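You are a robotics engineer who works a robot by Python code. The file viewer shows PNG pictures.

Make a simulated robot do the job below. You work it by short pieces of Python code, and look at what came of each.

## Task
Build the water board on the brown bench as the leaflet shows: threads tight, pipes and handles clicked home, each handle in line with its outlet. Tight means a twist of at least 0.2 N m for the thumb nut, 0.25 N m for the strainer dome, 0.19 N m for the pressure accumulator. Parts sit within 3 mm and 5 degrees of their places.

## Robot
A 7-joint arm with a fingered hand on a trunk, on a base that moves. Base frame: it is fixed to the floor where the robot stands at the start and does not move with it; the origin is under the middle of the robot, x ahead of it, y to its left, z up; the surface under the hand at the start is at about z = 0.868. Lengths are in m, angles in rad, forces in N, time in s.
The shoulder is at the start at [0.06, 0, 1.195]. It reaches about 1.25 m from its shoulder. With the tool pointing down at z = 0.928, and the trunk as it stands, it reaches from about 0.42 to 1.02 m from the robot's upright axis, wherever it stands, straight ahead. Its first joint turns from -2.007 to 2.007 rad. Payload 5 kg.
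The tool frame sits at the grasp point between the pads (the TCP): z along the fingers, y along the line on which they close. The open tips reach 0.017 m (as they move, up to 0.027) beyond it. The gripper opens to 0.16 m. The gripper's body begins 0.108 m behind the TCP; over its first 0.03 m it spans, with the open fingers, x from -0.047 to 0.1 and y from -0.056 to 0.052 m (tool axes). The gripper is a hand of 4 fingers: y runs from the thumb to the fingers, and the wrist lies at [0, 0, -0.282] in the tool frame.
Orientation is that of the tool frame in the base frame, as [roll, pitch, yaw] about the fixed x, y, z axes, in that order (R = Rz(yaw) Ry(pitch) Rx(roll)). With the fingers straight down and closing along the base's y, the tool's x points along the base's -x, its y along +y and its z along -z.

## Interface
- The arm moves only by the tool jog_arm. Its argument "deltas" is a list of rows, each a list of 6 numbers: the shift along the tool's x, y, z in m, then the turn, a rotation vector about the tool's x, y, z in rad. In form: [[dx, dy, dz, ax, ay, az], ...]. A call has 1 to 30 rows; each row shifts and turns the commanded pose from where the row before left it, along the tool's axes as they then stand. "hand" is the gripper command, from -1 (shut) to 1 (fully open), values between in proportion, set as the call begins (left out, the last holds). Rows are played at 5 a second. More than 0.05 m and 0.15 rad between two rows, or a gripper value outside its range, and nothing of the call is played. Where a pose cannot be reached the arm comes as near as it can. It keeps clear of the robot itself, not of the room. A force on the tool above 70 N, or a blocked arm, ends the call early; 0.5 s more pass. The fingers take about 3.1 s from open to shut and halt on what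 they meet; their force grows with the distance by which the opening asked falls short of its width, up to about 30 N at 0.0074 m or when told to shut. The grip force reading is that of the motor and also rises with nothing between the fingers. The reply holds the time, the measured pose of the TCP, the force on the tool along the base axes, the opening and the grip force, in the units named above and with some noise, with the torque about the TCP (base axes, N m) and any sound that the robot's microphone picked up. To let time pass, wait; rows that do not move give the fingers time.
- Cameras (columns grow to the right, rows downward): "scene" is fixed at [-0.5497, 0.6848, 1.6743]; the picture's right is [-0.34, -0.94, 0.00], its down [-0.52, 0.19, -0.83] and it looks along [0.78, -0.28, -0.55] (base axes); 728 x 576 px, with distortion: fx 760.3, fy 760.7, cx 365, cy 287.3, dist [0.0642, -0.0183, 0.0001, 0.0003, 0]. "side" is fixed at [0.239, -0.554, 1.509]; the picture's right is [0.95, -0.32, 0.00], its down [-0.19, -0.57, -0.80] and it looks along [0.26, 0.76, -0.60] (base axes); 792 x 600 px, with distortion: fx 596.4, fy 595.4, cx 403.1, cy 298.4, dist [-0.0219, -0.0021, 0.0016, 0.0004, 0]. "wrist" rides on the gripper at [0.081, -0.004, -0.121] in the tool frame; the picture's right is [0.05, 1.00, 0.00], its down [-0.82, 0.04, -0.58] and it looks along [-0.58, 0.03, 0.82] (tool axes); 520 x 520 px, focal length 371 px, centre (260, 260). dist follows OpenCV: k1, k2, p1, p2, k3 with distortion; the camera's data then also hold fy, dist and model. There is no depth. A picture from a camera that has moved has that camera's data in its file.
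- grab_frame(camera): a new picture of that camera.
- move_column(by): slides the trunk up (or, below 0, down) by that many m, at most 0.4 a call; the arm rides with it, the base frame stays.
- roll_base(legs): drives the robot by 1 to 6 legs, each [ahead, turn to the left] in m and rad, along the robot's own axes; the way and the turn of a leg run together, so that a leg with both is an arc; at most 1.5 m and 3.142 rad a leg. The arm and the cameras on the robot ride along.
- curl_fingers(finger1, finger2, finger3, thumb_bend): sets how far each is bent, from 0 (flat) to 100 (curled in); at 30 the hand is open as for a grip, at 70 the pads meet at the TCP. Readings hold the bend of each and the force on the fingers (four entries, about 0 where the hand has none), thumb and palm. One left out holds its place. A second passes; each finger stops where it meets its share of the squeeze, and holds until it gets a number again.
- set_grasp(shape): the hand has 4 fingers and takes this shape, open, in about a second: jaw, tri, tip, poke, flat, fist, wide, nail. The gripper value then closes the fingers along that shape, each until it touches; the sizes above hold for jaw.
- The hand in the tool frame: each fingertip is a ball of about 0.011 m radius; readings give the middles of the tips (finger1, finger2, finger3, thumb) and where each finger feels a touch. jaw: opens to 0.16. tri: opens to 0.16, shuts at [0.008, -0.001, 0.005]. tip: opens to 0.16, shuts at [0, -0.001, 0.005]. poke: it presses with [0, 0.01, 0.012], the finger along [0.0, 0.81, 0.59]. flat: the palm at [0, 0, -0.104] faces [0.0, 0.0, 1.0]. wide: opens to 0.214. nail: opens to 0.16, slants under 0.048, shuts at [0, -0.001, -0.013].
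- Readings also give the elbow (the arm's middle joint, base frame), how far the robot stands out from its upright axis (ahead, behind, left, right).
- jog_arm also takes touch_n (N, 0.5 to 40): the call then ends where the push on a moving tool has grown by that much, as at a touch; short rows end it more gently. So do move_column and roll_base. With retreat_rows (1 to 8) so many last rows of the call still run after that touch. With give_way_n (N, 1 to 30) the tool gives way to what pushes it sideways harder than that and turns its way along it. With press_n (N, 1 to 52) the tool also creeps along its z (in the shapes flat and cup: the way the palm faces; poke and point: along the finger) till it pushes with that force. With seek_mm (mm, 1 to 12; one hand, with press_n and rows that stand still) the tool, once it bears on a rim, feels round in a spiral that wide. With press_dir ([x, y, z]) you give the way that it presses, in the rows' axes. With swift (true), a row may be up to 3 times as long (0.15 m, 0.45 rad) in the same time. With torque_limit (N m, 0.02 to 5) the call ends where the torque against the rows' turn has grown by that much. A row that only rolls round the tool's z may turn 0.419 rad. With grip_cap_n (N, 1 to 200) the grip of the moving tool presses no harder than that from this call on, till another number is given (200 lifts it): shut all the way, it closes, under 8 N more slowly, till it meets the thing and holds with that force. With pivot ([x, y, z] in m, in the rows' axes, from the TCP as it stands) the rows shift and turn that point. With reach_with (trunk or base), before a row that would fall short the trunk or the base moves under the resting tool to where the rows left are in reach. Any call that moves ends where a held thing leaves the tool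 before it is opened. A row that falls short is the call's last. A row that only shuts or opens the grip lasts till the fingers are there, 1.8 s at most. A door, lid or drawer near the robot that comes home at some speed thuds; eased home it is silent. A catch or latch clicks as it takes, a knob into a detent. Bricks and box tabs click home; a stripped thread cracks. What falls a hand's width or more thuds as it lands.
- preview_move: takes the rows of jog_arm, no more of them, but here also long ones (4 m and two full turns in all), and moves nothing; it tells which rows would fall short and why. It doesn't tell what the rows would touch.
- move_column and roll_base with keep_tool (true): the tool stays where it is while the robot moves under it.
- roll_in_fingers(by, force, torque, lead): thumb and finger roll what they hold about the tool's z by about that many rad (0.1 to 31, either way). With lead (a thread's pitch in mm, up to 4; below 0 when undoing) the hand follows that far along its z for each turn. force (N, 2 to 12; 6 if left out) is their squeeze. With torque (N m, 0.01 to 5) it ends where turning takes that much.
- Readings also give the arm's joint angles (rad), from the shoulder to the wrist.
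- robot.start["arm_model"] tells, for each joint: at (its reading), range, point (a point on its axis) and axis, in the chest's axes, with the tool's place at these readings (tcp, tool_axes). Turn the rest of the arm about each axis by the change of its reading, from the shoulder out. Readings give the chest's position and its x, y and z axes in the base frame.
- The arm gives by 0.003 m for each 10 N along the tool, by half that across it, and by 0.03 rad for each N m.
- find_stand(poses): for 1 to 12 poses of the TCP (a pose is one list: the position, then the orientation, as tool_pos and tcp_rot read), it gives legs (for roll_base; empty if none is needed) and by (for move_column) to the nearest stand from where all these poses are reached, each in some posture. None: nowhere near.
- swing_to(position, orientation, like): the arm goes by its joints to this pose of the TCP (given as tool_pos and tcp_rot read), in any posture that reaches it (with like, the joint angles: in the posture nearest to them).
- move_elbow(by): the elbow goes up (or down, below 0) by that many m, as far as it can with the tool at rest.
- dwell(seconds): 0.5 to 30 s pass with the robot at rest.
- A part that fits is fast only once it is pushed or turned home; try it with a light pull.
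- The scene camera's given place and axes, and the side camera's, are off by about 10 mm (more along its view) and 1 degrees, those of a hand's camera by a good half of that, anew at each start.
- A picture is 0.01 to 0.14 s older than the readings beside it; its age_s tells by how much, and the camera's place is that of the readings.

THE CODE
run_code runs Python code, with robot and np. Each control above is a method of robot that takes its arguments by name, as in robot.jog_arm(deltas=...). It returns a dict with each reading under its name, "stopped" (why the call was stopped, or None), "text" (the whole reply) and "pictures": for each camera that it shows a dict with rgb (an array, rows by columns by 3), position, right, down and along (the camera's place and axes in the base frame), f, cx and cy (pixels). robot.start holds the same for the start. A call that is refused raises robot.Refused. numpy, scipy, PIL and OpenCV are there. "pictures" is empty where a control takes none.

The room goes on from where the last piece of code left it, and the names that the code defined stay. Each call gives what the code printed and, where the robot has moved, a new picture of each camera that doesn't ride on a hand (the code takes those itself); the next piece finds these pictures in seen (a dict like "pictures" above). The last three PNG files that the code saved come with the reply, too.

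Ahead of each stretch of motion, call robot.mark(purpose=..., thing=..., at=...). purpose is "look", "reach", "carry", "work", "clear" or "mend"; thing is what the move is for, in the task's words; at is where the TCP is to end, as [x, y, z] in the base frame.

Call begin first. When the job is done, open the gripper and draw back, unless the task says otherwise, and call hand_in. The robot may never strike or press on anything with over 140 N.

Request:
begin()

```text
The code runs in /workdir/runs/start0.
time: 0.0
tool_pos: [0.6348, -0.0063, 1.1951]
tcp_rot: [3.141, 0.0, -3.14]
wrist_force: [0.9, 0.3, 1.1]
ft_torque: [0.02, 0.0, 0.03]
gripper_width: 0.1602
grip_force: 0.0
shape: jaw
bend: [30.0, 30.0, 30.0, 30.0]
finger forces: [0.0, 0.0, 0.0, 0.1, 0.1, 0.0]
fingertips: [[0.0309, 0.0901, 0.0068], [-0.0005, 0.0897, 0.0071], [-0.0294, 0.0897, 0.0074], [0.0003, -0.0921, 0.0047]]
joint angles: [0.236, 0.236, 0.26, 1.869, -0.07, 1.045, -1.517]
elbow: [0.2135, -0.0244, 1.6712]
trunk travel left (down, up): [-0.55, 0.44]
robot x, y, heading: [0.0013, 0.0025, -0.004]
stands out: [0.688, 0.31, 0.35, 0.35]
chest position: [-0.0005, 0.0007, 1.1939]
chest axes: [[1.0, 0.0, -0.0001], [0.0, 1.0, -0.0001], [0.0001, 0.0001, 1.0]]
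at 0 s; pictures: scene, side
```

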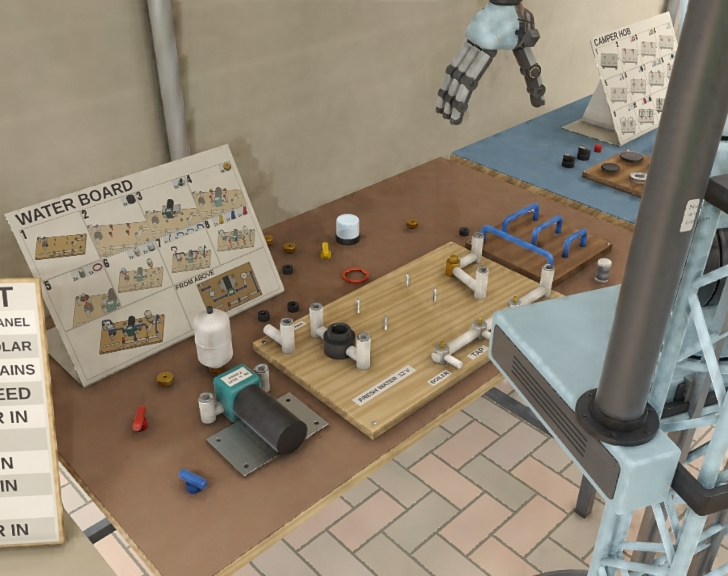

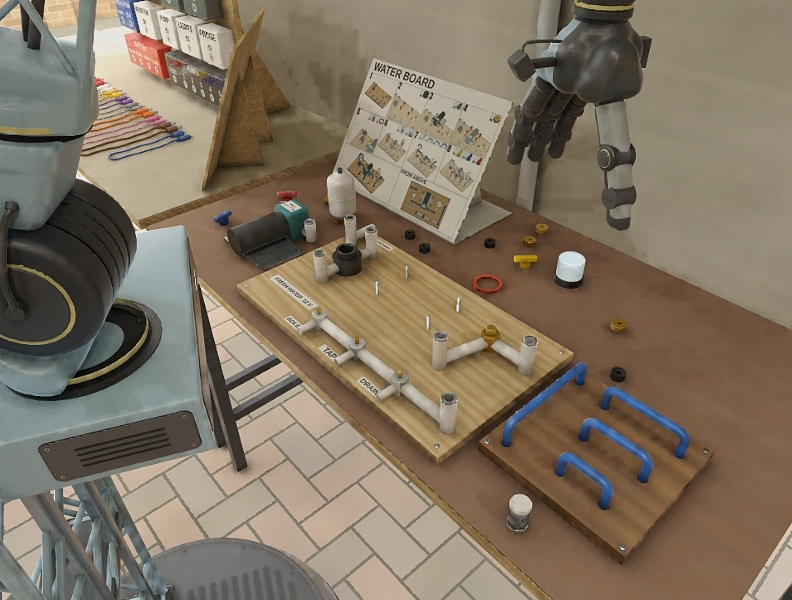

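```python
import numpy as np, cv2, os, json, pickle
from PIL import Image
print(os.getcwd())
print(robot.start.keys())
print(robot.start['arm_model'])
for k,v in robot.start['pictures'].items():
    print(k, {a:(b if a!='rgb' else b.shape) for a,b in v.items()})
w=robot.grab_frame(camera='wrist')
print(w.keys())
print({a:(b if a!='rgb' else b.shape) for a,b in w['pictures']['wrist'].items()})
Image.fromarray(w['pictures']['wrist']['rgb']).resize((1040,1040),Image.LANCZOS).save('w0.png')
def crop(img,x0,y0,x1,y1,s,name):
    Image.fromarray(img[y0:y1,x0:x1]).resize((int((x1-x0)*s),int((y1-y0)*s)),Image.BICUBIC).save(name)
crop(robot.start['pictures']['scene']['rgb'],0,130,300,400,4,'a.png')
crop(robot.start['pictures']['side']['rgb'],320,40,530,250,5,'b.png')
```

```text
/workdir/runs/start0
dict_keys(['stopped', 'text', 'time', 'tool_pos', 'tcp_rot', 'wrist_force', 'ft_torque', 'gripper_width', 'grip_force', 'shape', 'bend', 'finger forces', 'fingertips', 'joint angles', 'elbow', 'trunk travel left (down, up)', 'robot x, y, heading', 'stands out', 'chest position', 'chest axes', 'pictures', 'arm_model'])
{'at': [0.2351, 0.23579, 0.26023, 1.86977, -0.07016, 1.04493, -1.51721], 'range': [[-1.95477, 1.95477], [-0.31416, 2.70526], [-2.56563, 2.56563], [0.03491, 2.56563], [-2.86234, 2.86234], [-2.00713, 2.00713], [-3.00197, 3.00197]], 'point': [[0.0599, -0.0001, -0.0999], [0.0599, -0.0001, 0.0001], [0.0939, -0.0082, 0.1457], [0.2154, -0.0259, 0.4757], [0.3645, -0.0209, 0.439], [0.6351, -0.0065, 0.2817], [0.6351, -0.0065, 0.2117]], 'axis': [[0.0001, 0.0001, -1.0], [0.2329, 0.9725, 0.0001], [0.2271, -0.0545, 0.9723], [-0.0183, 0.998, 0.0602], [0.8636, 0.0461, -0.502], [-0.0536, 0.9986, -0.0005], [0.0001, -0.0005, -1.0]], 'slides': [False, False, False, False, False, False, False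], 'tcp': [0.6351, -0.0066, 0.0], 'tool_axes': [[-1.0, -0.0001, -0.0001], [-0.0001, 1.0, -0.0005], [0.0001, -0.0005, -1.0]]}
scene {'position': array([-0.5497,  0.6848,  1.6743]), 'right': array([-0.3358, -0.9419,  0.    ]), 'down': array([-0.522 ,  0.1861, -0.8324]), 'along': array([ 0.7841, -0.2796, -0.5541]), 'f': 760.3, 'cx': 365.0, 'cy': 287.3, 'fy': 760.7, 'dist': array([ 0.0642, -0.0183,  0.0001,  0.0003,  0.    ]), 'model': 'radial', 'age_s': 0.08, 'rgb': (576, 728, 3)}
wrist {'position': array([ 0.555 , -0.0107,  1.315 ]), 'right': array([-5.180e-02,  9.987e-01, -5.000e-04]), 'down': array([0.8153, 0.0426, 0.5774]), 'along': array([ 0.5767,  0.0296, -0.8164]), 'f': 370.6, 'cx': 260.0, 'cy': 260.0, 'age_s': 0.022, 'rgb': (520, 520, 3)}
side {'position': array([ 0.239, -0.554,  1.509]), 'right': array([ 0.946 , -0.3242,  0.    ]), 'down': array([-0.1947, -0.5681, -0.7996]), 'along': array([ 0.2592,  0.7565, -0.6005]), 'f': 596.4, 'cx': 403.1, 'cy': 298.4, 'fy': 595.4, 'dist': array([-0.0219, -0.0021,  0.0016,  0.0004,  0.    ]), 'model': 'radial', 'age_s': 0.085, 'rgb': (600, 792, 3)}
dict_keys(['stopped', 'text', 'taken', 'pictures'])
{'position': array([ 0.555 , -0.0107,  1.315 ]), 'right': array([-5.180e-02,  9.987e-01, -5.000e-04]), 'down': array([0.8153, 0.0426, 0.5774]), 'along': array([ 0.5767,  0.0296, -0.8164]), 'f': 370.6, 'cx': 260.0, 'cy': 260.0, 'age_s': 0.022, 'rgb': (520, 520, 3)}
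at 0 s; pictures: w0.png, a.png, b.png
```

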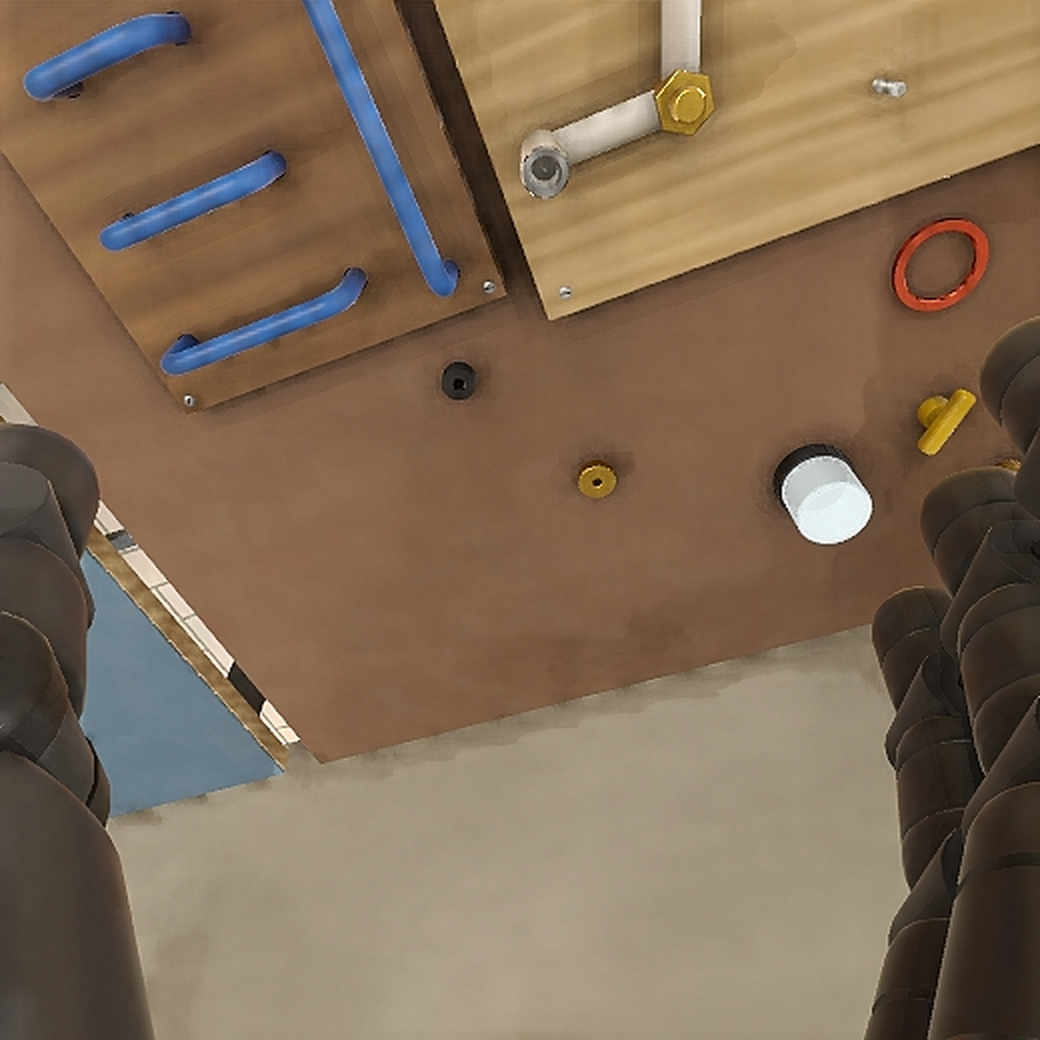

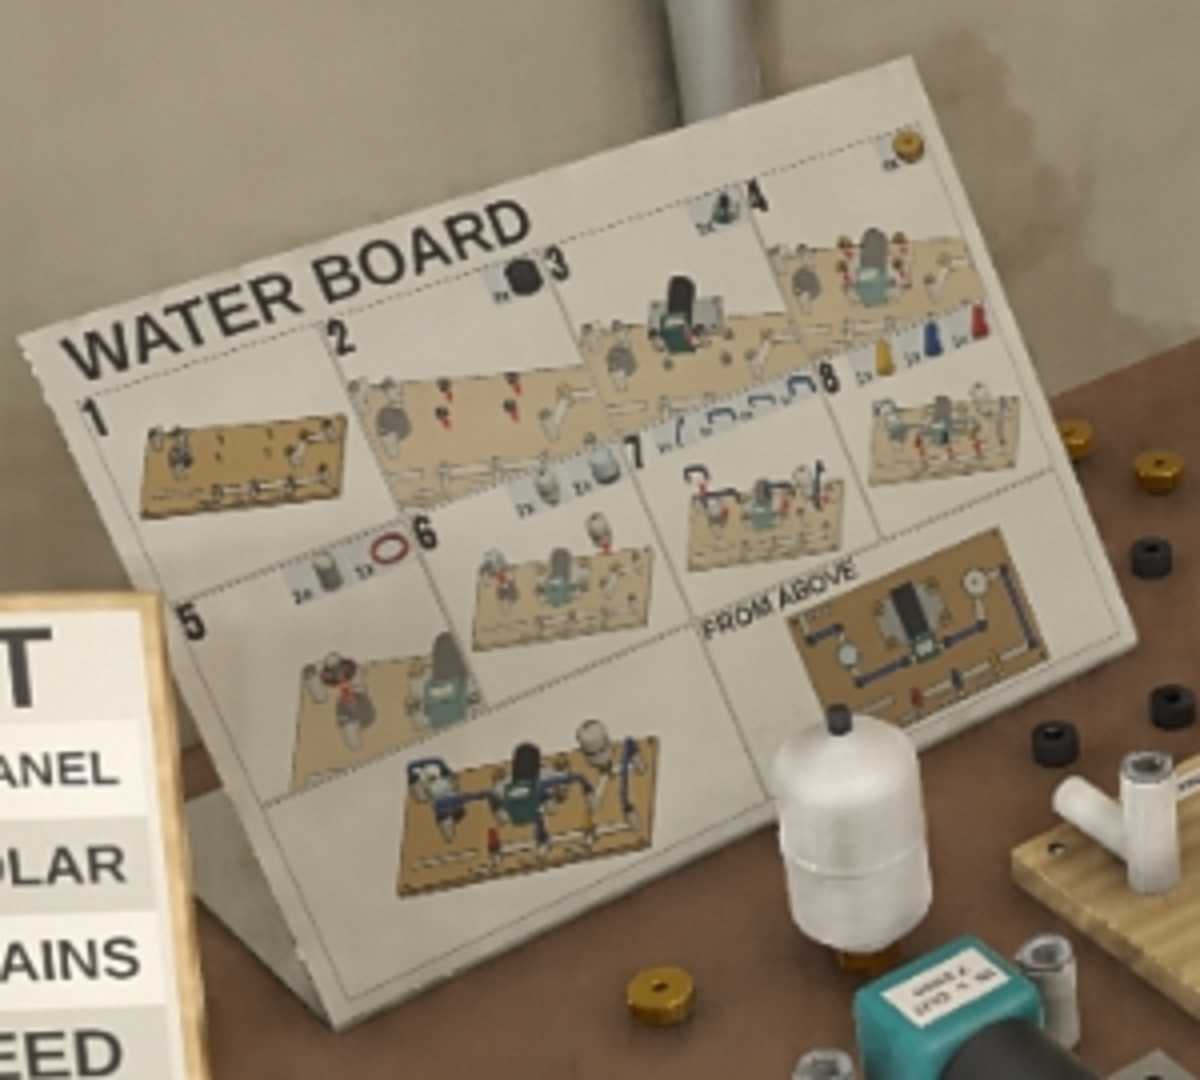

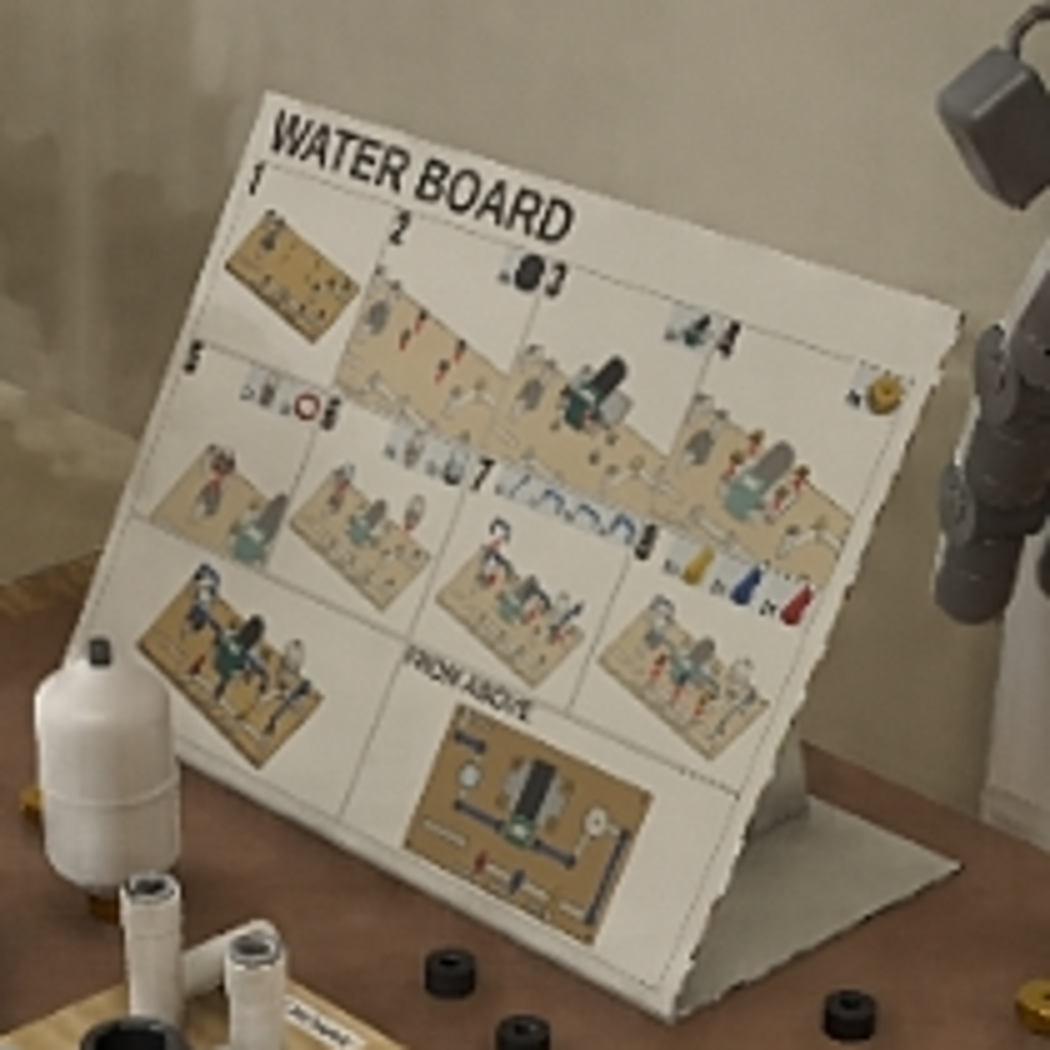

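```python
def avg(cam,n=8):
    ims=[]
    for i in range(n):
        p=robot.grab_frame(camera=cam)['pictures'][cam]
        ims.append(p['rgb'].astype(np.float32))
    p=dict(p); p['rgb']=np.clip(np.mean(ims,0)+0.5,0,255).astype(np.uint8); p['sd']=float(np.std(ims,0).mean())
    return p
S0=avg('scene'); D0=avg('side'); W0=avg('wrist')
print(S0['sd'],D0['sd'],W0['sd'])
pickle.dump((S0,D0,W0),open('start.pkl','wb'))
def zoom(p,x0,y0,x1,y1,s,name,grid=10,pts=None):
    img=p['rgb'] if isinstance(p,dict) else p
    x0,y0,x1,y1=[int(v) for v in (x0,y0,x1,y1)]
    H,W=img.shape[:2]
    x0=max(0,x0);y0=max(0,y0);x1=min(W,x1);y1=min(H,y1)
    im=cv2.resize(img[y0:y1,x0:x1],None,fx=s,fy=s,interpolation=cv2.INTER_CUBIC).copy()
    if grid:
        for x in range((x0//grid+1)*grid,x1,grid):
            X=int((x-x0+0.5)*s); cv2.line(im,(X,0),(X,8),(255,255,0),1); cv2.putText(im,str(x),(X-12,20),0,0.35,(255,255,0),1)
        for y in range((y0//grid+1)*grid,y1,grid):
            Y=int((y-y0+0.5)*s); cv2.line(im,(0,Y),(8,Y),(255,255,0),1); cv2.putText(im,str(y),(10,Y+4),0,0.35,(255,255,0),1)
    if pts is not None:
        for q in pts:
            cv2.circle(im,(int(round((q[0]-x0+0.5)*s)),int(round((q[1]-y0+0.5)*s))),1,(255,0,255),-1)
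    if name: Image.fromarray(im).save(name)
    return im
zoom(S0,100,190,400,510,4,'a.png',20)
zoom(S0,330,180,630,440,4,'b.png',20)
zoom(D0,200,150,520,400,4,'c.png',20)
```

```text
0.6907168626785278 0.6904441714286804 6.6121907234191895
at 0 s; pictures: a.png, b.png, c.png
```

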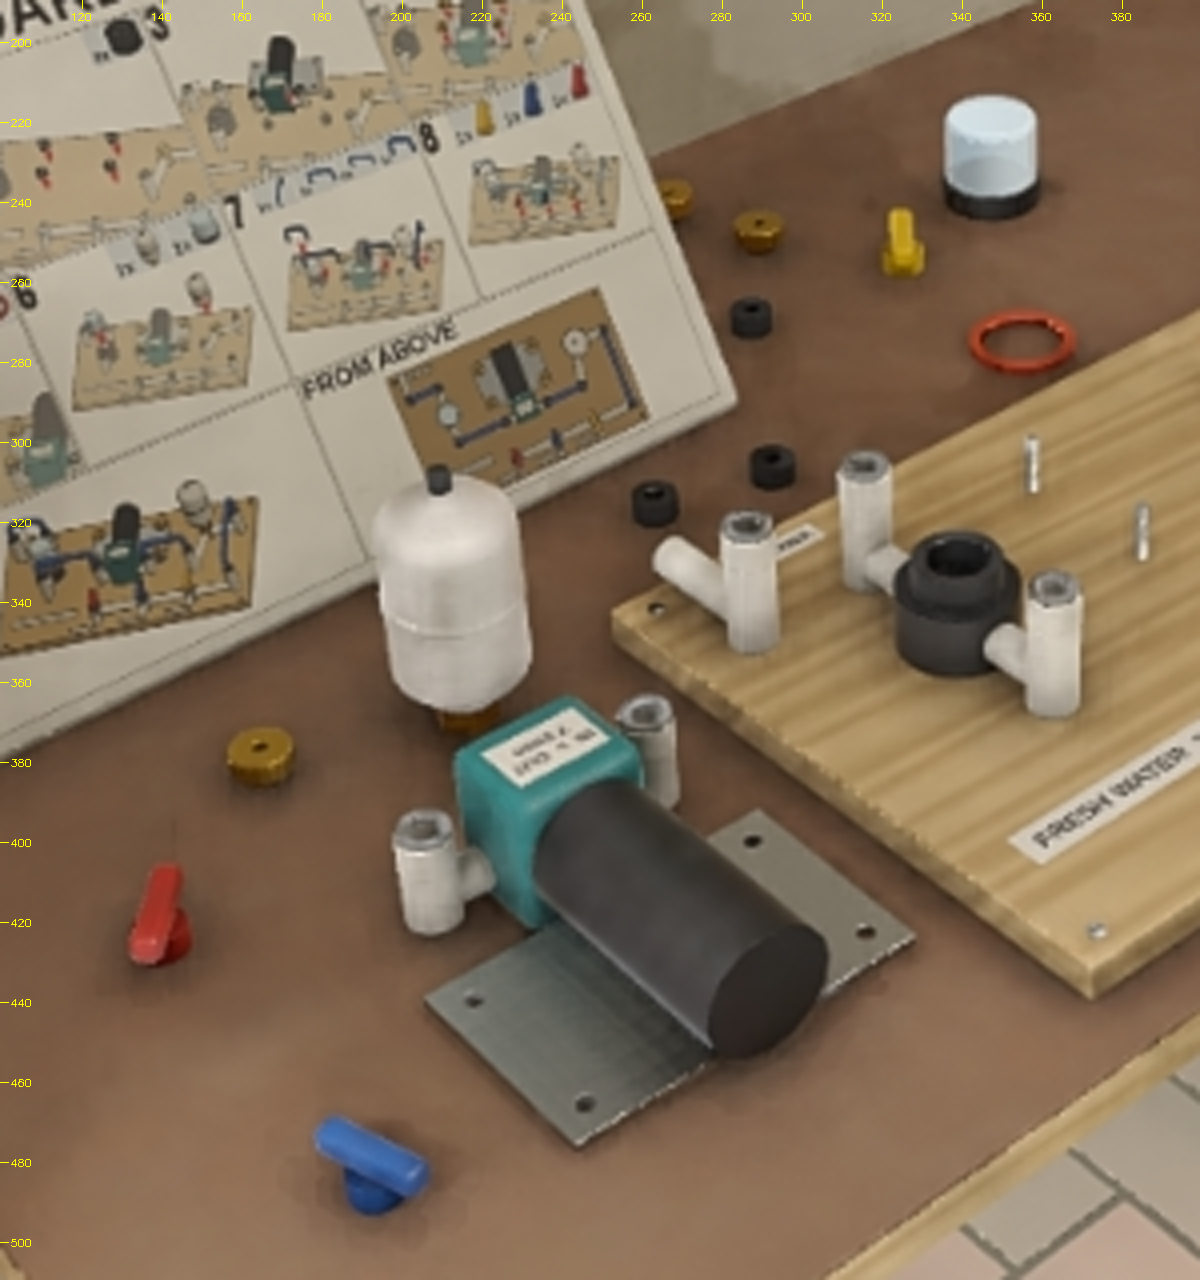

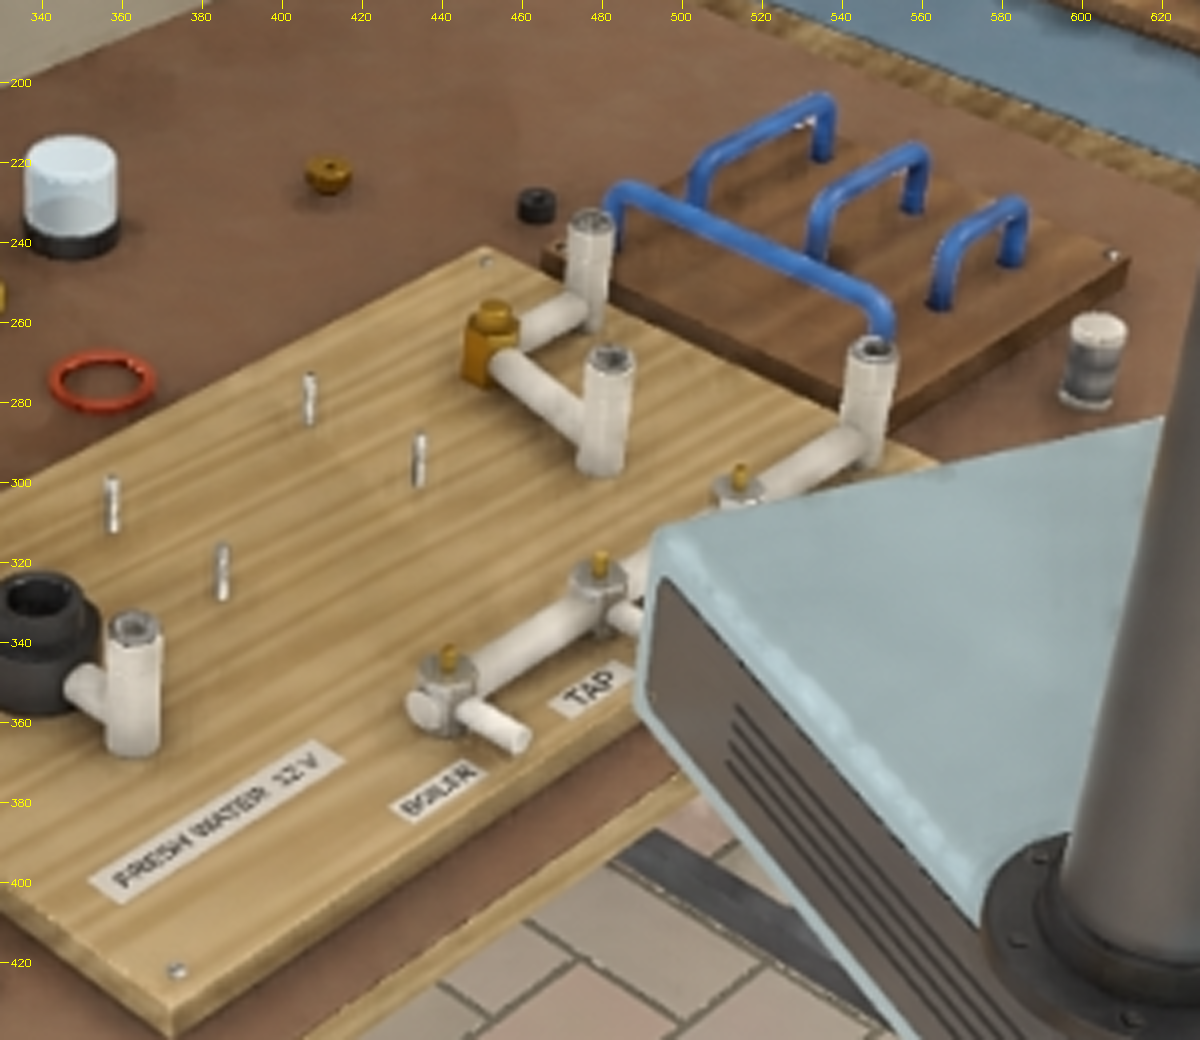

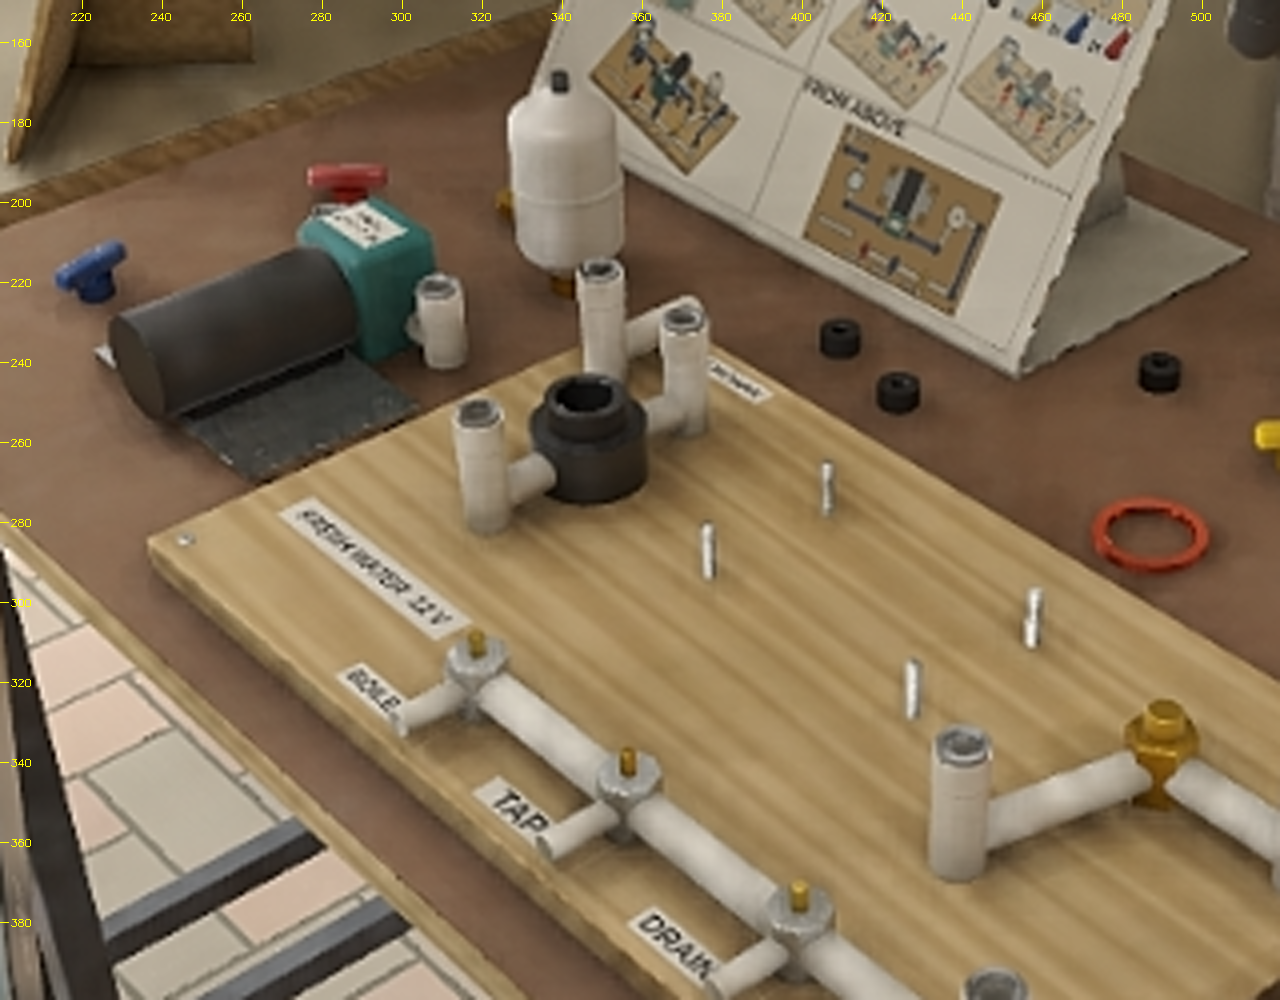

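```python
def rect(p,quad,W,H,name):
    M=cv2.getPerspectiveTransform(np.float32(quad),np.float32([[0,0],[W,0],[W,H],[0,H]]))
    im=cv2.warpPerspective(p['rgb'],M,(W,H),flags=cv2.INTER_CUBIC)
    bl=cv2.GaussianBlur(im,(0,0),4)
    im=cv2.addWeighted(im,1.8,bl,-0.8,0)
    Image.fromarray(im).save(name)
rect(S0,[[4.5,213],[227.5,143.5],[284,289.5],[83.5,387]],1400,1100,'a.png')
zoom(D0,400,200,720,400,4,'b.png',20)
zoom(D0,400,340,730,580,4,'c.png',20)
```

```text
at 0 s; pictures: a.png, b.png, c.png
```

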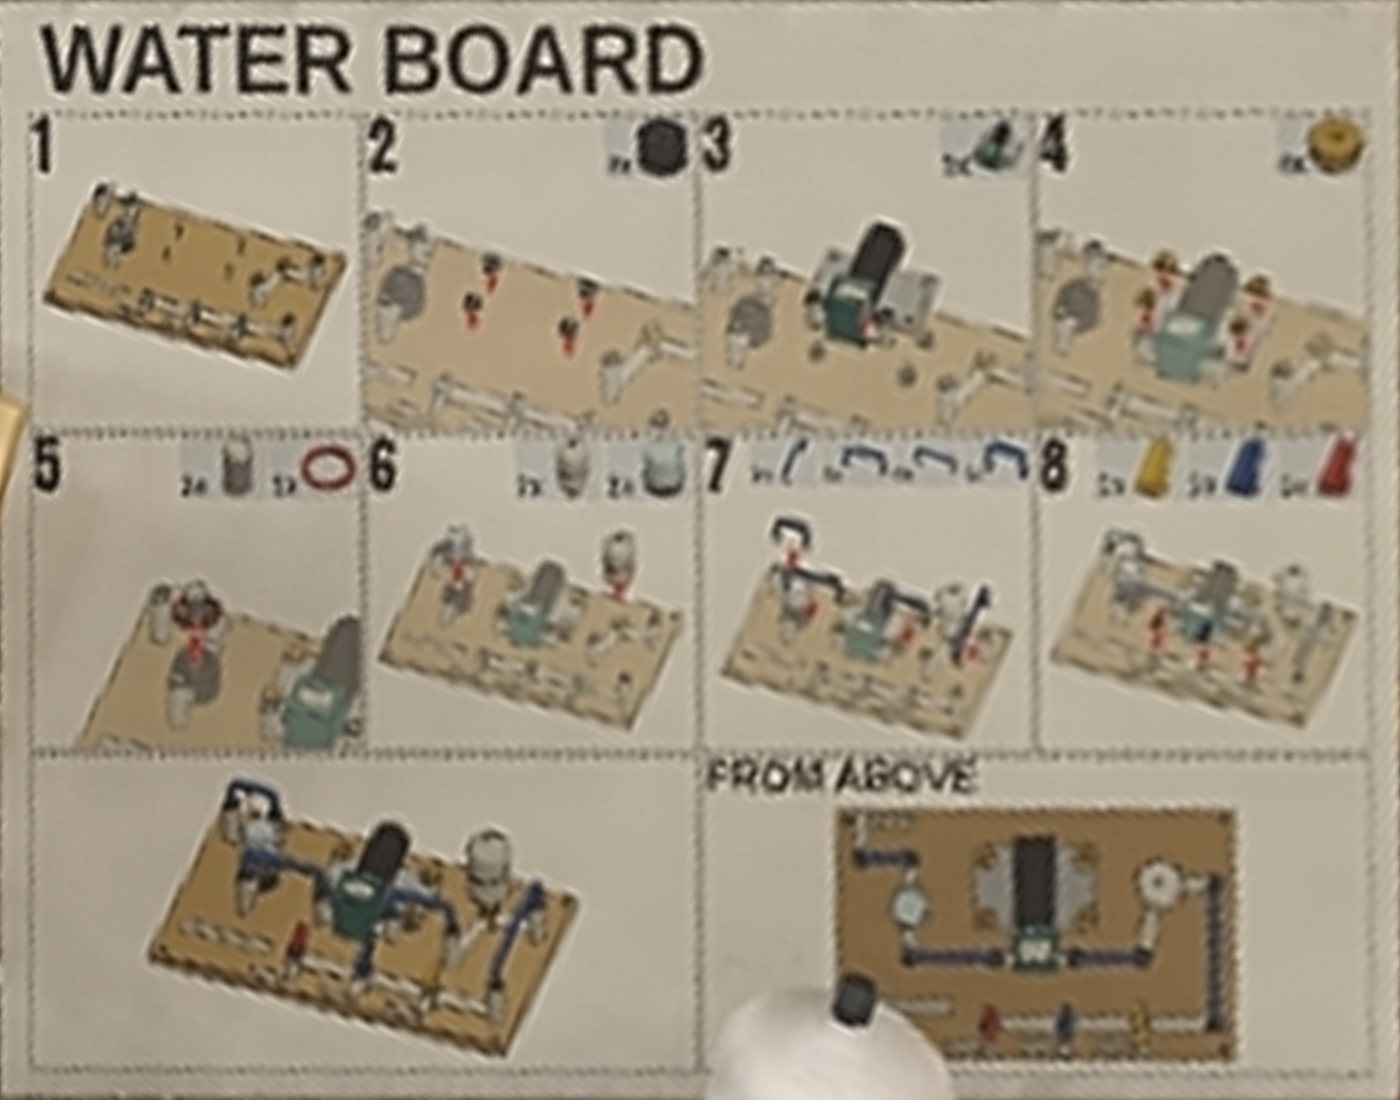

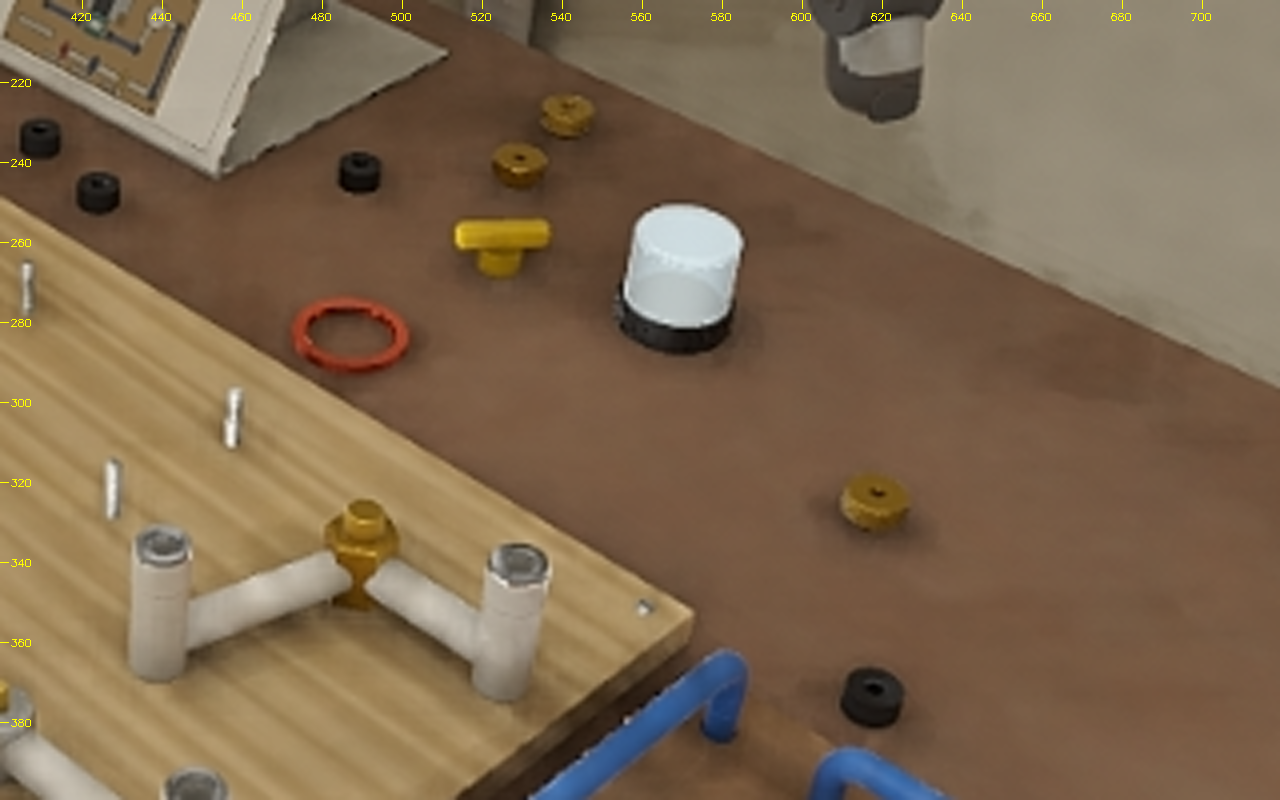

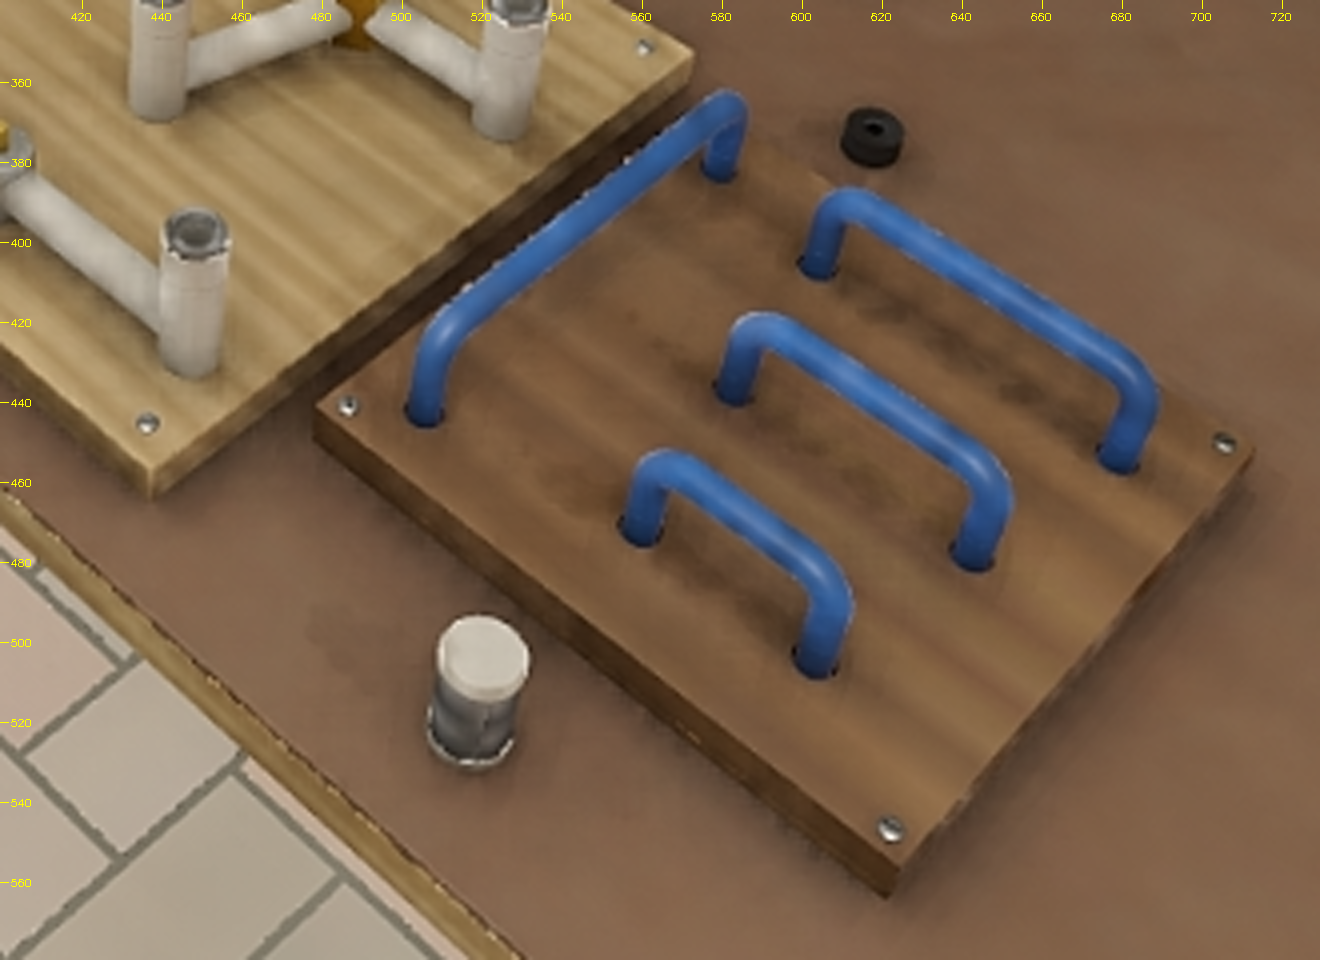

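```python
from scipy.spatial.transform import Rotation as Rot
from scipy.optimize import least_squares
np.set_printoptions(precision=4,suppress=True,linewidth=160)
def sheet(items,name,r=12,s=10,cols=5):
    tiles=[]
    for it in items:
        lab,p,(u,v)=it[:3]
        img=p['rgb']; u0=int(round(u))-r; v0=int(round(v))-r
        pad=cv2.copyMakeBorder(img,100,100,100,100,cv2.BORDER_CONSTANT)
        t=cv2.resize(pad[v0+100:v0+100+2*r+1,u0+100:u0+100+2*r+1],None,fx=s,fy=s,interpolation=cv2.INTER_CUBIC).copy()
        if len(it)>4 and it[4]: t=(255*(t/255.)**it[4]).astype(np.uint8)
        X=int(round((u-u0+0.5)*s)); Y=int(round((v-v0+0.5)*s))
        cv2.drawMarker(t,(X,Y),(255,0,255),cv2.MARKER_CROSS,9,1)
        if len(it)>3 and it[3] is not None:
            for q in it[3]:
                cv2.circle(t,(int(round((q[0]-u0+0.5)*s)),int(round((q[1]-v0+0.5)*s))),1,(0,255,0),-1)
        cv2.putText(t,f'{lab} {u:.1f},{v:.1f}',(3,12),0,0.42,(255,255,0),1)
        t[:,-1]=255;t[-1]=255
        tiles.append(t)
    while len(tiles)%cols: tiles.append(np.zeros_like(tiles[0]))
    Image.fromarray(np.vstack([np.hstack(tiles[i:i+cols]) for i in range(0,len(tiles),cols)])).save(name)
def z2p(x0,y0,s): return lambda X,Y:(x0+X/s-0.5,y0+Y/s-0.5)
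a=z2p(100,190,4); b=z2p(330,180,4)
oS=dict(stFL=a(1033,440),stNL=a(1142,508),stFR=b(310,375),stNR=b(420,434),
 f1=a(655,492),f2=a(772,457),f3=a(752,306),f4=b(537,197),
 n1=a(261,747),n2=a(672,191),n3=a(759,223),n4=b(328,167),
 sTank=a(749,526),sStrIn=a(866,465),sStrOut=a(1053,587),sAccIn=b(610,358),sAccOut=b(591,222),sMan=b(872,349),
 v1=b(449,650),v2=b(601,556),v3=b(741,468),
 bNL=a(1097,931),bFL=a(657,608),bFR=b(486,262),rNR=b(1113,255),
 tee=b(494,308),str=a(958,555),ring=a(1021,340),dome=a(991,118),scr=b(1098,327),acc=a(439,471),
 pA=a(648,711),pB=a(423,828))
c=z2p(200,150,4); d=z2p(400,200,4); e=z2p(400,340,4)
oD=dict(stFL=c(828,464),stNL=c(708,525),stFR=c(1035,592),stNR=c(913,663),
 f1=c(840,329),f2=c(898,383),f3=c(1160,362),f4=d(873,688),
 n2=d(568,106),n3=d(519,157),n4=d(877,492),
 sTank=c(600,269),sStrIn=c(684,318),sStrOut=c(479,412),sAccIn=c(961,744),sAccOut=d(518,564),sMan=e(196,232),
 v1=c(477,635),v2=c(628,753),v3=c(799,888),
 bNL=c(186,539),bFR=d(645,606),bNR=e(147,422),rNR=e(890,828),rFR=e(1224,442),rNL=e(348,405),
 tee=d(365,510),str=c(586,395),ring=d(351,334),dome=d(688,236),scr=e(483,655),acc=c(559,75),pA=c(439,287))
g=z2p(0,0,2)
oW=dict(stFR=g(901,88),f4=g(458,384),n4=g(597,482),sAccOut=g(545,173),bFR=g(565,292),rFL=g(489,286),rFR=g(189,400),tee=g(686,103),ring=g(941,265),dome=g(833,512))
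sheet([(k,S0,v) for k,v in oS.items()],'a.png',r=10,s=9,cols=7)
sheet([(k,D0,v) for k,v in oD.items()],'b.png',r=10,s=9,cols=7)
sheet([(k,W0,v) for k,v in oW.items()],'c.png',r=26,s=5,cols=5)
```

```text
at 0 s; pictures: a.png, b.png, c.png
```

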